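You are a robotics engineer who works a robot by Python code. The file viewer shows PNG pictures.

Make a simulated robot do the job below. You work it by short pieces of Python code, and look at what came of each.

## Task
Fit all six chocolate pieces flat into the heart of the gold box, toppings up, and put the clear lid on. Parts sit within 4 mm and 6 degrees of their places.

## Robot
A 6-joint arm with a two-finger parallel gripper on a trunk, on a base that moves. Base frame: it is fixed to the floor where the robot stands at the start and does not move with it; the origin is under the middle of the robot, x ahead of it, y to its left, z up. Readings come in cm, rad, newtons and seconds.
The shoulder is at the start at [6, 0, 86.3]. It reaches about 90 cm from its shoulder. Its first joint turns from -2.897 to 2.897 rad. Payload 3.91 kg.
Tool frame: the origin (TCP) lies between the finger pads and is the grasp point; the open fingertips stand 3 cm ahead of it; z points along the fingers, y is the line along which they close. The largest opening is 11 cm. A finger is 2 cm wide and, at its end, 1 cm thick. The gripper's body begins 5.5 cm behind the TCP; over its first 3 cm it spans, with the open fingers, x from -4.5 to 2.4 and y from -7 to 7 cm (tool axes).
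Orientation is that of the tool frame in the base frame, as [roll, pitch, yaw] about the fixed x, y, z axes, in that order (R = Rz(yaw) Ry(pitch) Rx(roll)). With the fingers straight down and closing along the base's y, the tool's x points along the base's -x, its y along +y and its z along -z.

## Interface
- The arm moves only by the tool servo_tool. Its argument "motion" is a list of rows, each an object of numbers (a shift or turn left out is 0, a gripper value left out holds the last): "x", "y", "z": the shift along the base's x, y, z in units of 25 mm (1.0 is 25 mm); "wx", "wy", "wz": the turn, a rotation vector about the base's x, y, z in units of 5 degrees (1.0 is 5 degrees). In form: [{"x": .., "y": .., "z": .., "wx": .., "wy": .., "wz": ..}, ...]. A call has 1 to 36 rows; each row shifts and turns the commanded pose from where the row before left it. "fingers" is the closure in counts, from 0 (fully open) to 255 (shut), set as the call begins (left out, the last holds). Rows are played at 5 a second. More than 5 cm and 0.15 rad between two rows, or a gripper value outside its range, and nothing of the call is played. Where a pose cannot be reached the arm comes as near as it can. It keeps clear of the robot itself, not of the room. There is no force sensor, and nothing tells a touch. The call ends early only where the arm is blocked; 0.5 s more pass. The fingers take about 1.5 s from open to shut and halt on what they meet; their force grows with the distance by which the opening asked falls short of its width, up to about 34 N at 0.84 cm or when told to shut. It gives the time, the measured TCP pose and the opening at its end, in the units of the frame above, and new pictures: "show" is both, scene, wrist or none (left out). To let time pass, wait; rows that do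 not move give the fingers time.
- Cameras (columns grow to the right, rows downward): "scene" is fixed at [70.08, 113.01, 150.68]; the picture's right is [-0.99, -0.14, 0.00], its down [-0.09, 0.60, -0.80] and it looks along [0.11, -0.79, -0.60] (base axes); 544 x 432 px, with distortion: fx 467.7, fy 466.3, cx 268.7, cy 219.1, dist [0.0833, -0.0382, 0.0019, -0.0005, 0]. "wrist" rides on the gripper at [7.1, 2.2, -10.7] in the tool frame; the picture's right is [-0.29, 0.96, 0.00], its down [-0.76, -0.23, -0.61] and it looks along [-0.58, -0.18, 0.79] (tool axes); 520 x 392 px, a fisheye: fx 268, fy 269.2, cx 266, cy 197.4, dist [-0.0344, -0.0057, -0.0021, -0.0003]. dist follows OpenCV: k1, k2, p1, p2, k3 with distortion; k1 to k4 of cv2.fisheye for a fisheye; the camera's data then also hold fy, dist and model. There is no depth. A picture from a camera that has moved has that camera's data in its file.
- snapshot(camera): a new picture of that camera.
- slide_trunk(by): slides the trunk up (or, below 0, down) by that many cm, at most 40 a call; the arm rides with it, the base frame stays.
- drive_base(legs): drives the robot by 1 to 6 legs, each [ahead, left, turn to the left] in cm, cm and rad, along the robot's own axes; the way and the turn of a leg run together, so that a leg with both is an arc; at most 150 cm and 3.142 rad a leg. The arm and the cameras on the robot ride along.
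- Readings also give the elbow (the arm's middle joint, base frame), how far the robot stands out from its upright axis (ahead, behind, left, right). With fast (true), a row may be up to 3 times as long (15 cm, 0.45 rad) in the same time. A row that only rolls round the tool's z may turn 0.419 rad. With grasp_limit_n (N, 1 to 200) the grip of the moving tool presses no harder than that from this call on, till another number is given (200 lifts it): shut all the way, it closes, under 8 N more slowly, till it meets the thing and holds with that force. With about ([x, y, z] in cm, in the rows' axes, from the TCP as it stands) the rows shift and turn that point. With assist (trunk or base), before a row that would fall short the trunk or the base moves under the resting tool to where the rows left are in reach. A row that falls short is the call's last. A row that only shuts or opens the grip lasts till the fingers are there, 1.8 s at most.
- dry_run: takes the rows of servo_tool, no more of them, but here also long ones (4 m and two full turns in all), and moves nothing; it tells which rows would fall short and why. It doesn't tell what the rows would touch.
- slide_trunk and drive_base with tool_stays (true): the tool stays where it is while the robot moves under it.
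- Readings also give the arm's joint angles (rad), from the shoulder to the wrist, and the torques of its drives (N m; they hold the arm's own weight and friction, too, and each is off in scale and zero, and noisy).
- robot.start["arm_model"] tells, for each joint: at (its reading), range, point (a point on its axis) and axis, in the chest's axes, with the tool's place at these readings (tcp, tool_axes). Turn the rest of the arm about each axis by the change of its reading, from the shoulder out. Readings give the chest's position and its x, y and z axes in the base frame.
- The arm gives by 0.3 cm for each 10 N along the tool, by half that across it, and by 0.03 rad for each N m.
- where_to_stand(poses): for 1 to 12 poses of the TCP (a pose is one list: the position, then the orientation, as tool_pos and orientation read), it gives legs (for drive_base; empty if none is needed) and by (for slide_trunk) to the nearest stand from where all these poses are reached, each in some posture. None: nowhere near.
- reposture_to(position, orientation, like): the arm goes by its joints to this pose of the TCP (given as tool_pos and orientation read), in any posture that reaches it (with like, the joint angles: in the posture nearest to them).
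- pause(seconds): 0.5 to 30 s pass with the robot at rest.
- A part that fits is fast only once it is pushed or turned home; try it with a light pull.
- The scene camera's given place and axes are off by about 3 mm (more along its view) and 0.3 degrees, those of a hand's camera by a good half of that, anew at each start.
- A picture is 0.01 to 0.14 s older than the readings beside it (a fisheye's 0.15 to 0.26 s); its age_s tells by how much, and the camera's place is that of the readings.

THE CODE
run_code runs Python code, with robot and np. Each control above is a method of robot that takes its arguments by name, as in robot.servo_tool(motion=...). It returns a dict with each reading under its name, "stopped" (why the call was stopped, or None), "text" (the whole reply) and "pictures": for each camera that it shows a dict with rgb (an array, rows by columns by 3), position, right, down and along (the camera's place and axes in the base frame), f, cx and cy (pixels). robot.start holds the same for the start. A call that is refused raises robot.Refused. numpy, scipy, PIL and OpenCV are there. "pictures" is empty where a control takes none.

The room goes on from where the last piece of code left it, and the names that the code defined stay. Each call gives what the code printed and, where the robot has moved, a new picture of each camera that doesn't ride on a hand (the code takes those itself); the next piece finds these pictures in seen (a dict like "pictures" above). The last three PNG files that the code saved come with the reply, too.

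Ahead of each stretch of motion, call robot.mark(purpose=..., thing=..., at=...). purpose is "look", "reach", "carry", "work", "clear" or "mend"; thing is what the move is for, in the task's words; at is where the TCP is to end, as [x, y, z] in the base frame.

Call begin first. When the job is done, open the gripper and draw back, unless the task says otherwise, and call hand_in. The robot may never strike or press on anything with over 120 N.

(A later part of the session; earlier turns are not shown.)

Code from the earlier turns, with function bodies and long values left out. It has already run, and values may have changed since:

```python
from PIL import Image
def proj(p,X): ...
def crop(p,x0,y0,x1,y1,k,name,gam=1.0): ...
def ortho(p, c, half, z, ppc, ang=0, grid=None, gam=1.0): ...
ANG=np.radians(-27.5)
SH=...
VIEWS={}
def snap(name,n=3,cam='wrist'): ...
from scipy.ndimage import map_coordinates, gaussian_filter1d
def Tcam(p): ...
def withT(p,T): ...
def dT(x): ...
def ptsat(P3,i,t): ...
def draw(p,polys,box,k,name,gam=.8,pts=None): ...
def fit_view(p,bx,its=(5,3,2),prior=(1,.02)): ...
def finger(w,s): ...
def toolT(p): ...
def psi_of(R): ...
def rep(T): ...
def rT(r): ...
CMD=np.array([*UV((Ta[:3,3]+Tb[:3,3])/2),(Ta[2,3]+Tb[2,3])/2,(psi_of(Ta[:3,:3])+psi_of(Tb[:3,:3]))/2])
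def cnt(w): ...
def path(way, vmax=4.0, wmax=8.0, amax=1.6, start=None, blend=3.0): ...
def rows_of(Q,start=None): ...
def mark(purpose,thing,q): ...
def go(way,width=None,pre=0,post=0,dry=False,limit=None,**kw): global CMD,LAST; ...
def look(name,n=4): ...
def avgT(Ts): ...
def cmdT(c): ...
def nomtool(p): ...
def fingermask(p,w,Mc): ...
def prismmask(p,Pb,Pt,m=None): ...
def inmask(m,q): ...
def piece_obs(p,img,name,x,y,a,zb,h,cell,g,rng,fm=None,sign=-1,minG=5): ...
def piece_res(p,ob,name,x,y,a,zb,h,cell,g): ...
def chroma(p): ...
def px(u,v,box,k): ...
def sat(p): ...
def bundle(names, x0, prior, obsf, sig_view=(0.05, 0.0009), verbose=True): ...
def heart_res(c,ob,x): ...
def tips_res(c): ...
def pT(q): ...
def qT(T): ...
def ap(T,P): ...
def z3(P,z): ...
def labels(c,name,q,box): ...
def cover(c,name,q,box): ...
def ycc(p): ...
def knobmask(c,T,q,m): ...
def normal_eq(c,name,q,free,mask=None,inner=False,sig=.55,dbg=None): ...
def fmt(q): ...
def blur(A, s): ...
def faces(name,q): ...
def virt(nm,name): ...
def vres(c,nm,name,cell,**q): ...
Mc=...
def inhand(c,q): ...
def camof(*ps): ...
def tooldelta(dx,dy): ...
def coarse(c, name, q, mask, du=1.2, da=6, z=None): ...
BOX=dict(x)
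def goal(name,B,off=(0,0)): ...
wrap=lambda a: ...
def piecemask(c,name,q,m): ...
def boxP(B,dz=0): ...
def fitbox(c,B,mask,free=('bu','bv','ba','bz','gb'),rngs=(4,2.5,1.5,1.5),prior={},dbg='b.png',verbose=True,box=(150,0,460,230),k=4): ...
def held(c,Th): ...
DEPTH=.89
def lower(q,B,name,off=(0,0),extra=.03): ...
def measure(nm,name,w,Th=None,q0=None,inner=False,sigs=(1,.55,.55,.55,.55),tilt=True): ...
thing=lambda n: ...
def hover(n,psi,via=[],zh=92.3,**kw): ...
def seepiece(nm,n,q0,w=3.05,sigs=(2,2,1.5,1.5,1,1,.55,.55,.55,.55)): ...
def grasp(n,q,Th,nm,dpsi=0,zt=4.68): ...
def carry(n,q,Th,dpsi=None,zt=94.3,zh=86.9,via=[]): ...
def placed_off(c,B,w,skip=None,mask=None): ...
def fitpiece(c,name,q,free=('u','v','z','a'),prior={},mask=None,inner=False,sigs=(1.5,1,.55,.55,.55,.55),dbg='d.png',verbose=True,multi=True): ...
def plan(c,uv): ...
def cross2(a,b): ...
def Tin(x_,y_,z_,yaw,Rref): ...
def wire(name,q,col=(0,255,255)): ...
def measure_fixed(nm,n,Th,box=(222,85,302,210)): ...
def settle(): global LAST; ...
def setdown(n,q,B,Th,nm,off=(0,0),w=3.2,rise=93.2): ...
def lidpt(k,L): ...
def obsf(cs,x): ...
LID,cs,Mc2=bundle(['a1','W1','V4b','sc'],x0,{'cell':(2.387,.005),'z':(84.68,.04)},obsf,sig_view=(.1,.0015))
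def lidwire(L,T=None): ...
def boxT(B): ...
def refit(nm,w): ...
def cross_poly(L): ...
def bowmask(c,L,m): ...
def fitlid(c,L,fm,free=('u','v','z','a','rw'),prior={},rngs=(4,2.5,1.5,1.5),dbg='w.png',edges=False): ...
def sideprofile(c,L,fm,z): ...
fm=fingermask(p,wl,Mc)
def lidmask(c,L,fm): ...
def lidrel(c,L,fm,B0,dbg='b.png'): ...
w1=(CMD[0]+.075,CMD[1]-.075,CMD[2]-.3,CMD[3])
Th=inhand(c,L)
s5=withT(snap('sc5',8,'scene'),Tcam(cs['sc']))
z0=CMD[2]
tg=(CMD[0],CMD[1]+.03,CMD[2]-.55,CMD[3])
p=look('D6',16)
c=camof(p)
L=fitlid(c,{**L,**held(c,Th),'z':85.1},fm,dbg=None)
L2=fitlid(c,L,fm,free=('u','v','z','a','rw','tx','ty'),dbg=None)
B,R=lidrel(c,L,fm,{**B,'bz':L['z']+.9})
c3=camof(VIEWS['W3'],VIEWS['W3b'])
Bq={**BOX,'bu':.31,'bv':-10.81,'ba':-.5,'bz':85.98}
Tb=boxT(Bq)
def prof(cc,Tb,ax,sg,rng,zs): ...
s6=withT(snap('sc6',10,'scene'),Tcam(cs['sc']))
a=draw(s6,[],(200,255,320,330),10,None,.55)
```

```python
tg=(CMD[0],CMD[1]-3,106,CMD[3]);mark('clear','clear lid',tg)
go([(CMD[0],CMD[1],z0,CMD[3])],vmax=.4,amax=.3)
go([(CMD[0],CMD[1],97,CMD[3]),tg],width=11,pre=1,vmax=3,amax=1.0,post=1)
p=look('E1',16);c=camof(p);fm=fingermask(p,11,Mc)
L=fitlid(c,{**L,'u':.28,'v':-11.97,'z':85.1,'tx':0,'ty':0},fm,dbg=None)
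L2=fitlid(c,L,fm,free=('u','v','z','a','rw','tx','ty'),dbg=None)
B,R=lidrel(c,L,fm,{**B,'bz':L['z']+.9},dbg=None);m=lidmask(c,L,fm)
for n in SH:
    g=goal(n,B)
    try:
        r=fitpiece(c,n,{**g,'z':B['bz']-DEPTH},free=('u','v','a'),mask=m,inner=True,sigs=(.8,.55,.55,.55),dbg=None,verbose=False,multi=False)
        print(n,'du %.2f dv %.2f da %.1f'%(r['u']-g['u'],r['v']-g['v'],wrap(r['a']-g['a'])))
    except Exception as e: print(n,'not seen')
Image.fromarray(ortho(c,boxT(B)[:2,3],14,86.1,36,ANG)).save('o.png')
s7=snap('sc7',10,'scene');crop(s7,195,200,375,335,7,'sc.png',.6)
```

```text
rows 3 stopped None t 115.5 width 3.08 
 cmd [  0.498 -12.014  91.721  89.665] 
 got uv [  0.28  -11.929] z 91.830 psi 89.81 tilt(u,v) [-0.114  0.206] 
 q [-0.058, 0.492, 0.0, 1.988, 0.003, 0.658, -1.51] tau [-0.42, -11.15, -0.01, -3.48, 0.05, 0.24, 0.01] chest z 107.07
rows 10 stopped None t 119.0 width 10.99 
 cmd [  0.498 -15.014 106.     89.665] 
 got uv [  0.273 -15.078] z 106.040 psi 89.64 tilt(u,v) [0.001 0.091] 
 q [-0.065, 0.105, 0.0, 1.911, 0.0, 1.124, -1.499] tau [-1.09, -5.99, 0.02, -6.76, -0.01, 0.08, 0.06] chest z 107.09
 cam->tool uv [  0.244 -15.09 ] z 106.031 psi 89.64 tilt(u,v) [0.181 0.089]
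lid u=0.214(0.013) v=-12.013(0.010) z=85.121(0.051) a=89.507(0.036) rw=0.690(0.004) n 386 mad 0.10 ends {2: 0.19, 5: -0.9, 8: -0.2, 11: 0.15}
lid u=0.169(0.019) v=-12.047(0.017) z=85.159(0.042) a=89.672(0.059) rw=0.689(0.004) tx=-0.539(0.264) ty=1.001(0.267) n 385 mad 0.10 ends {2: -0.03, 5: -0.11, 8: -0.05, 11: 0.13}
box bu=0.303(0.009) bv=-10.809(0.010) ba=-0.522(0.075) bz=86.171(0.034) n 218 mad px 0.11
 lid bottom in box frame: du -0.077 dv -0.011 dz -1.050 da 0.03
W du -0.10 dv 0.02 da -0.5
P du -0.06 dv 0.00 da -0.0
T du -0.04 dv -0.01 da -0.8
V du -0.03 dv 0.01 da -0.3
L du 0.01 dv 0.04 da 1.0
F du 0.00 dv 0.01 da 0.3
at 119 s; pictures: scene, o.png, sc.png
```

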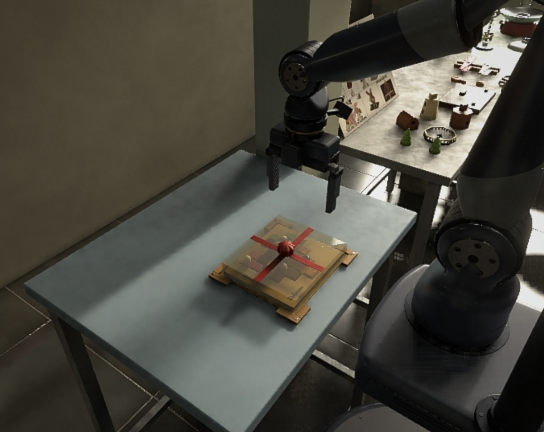

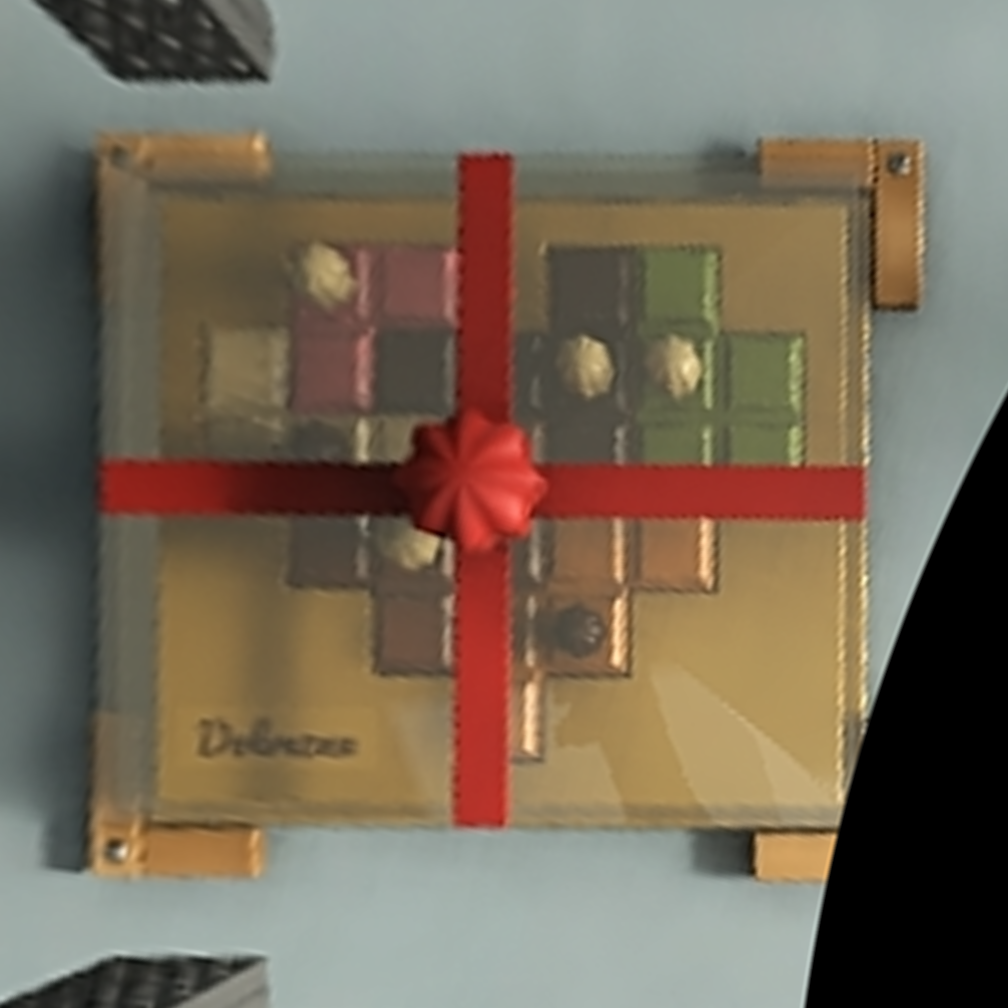

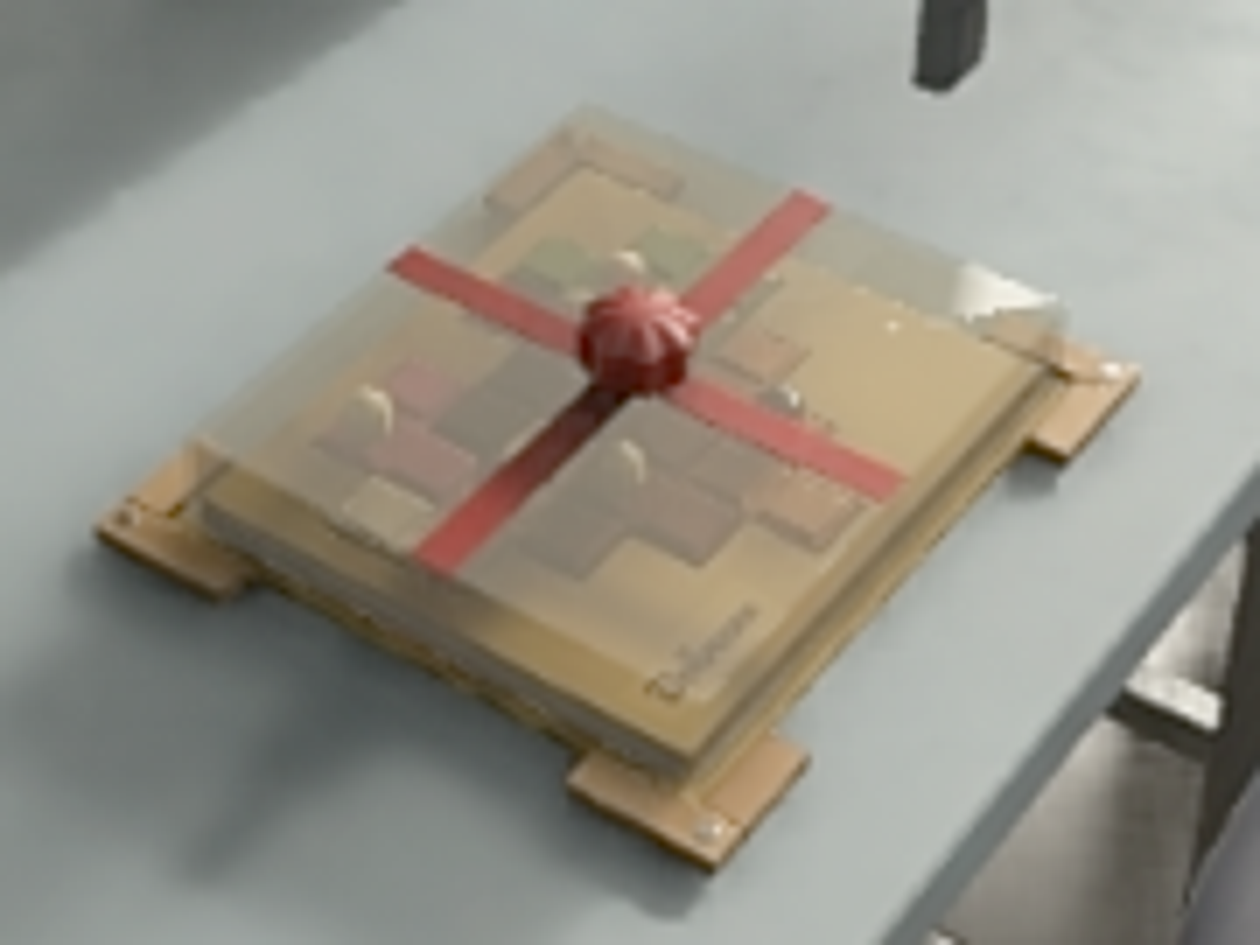

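Request:
hand_in()

```text
Handed in.
```

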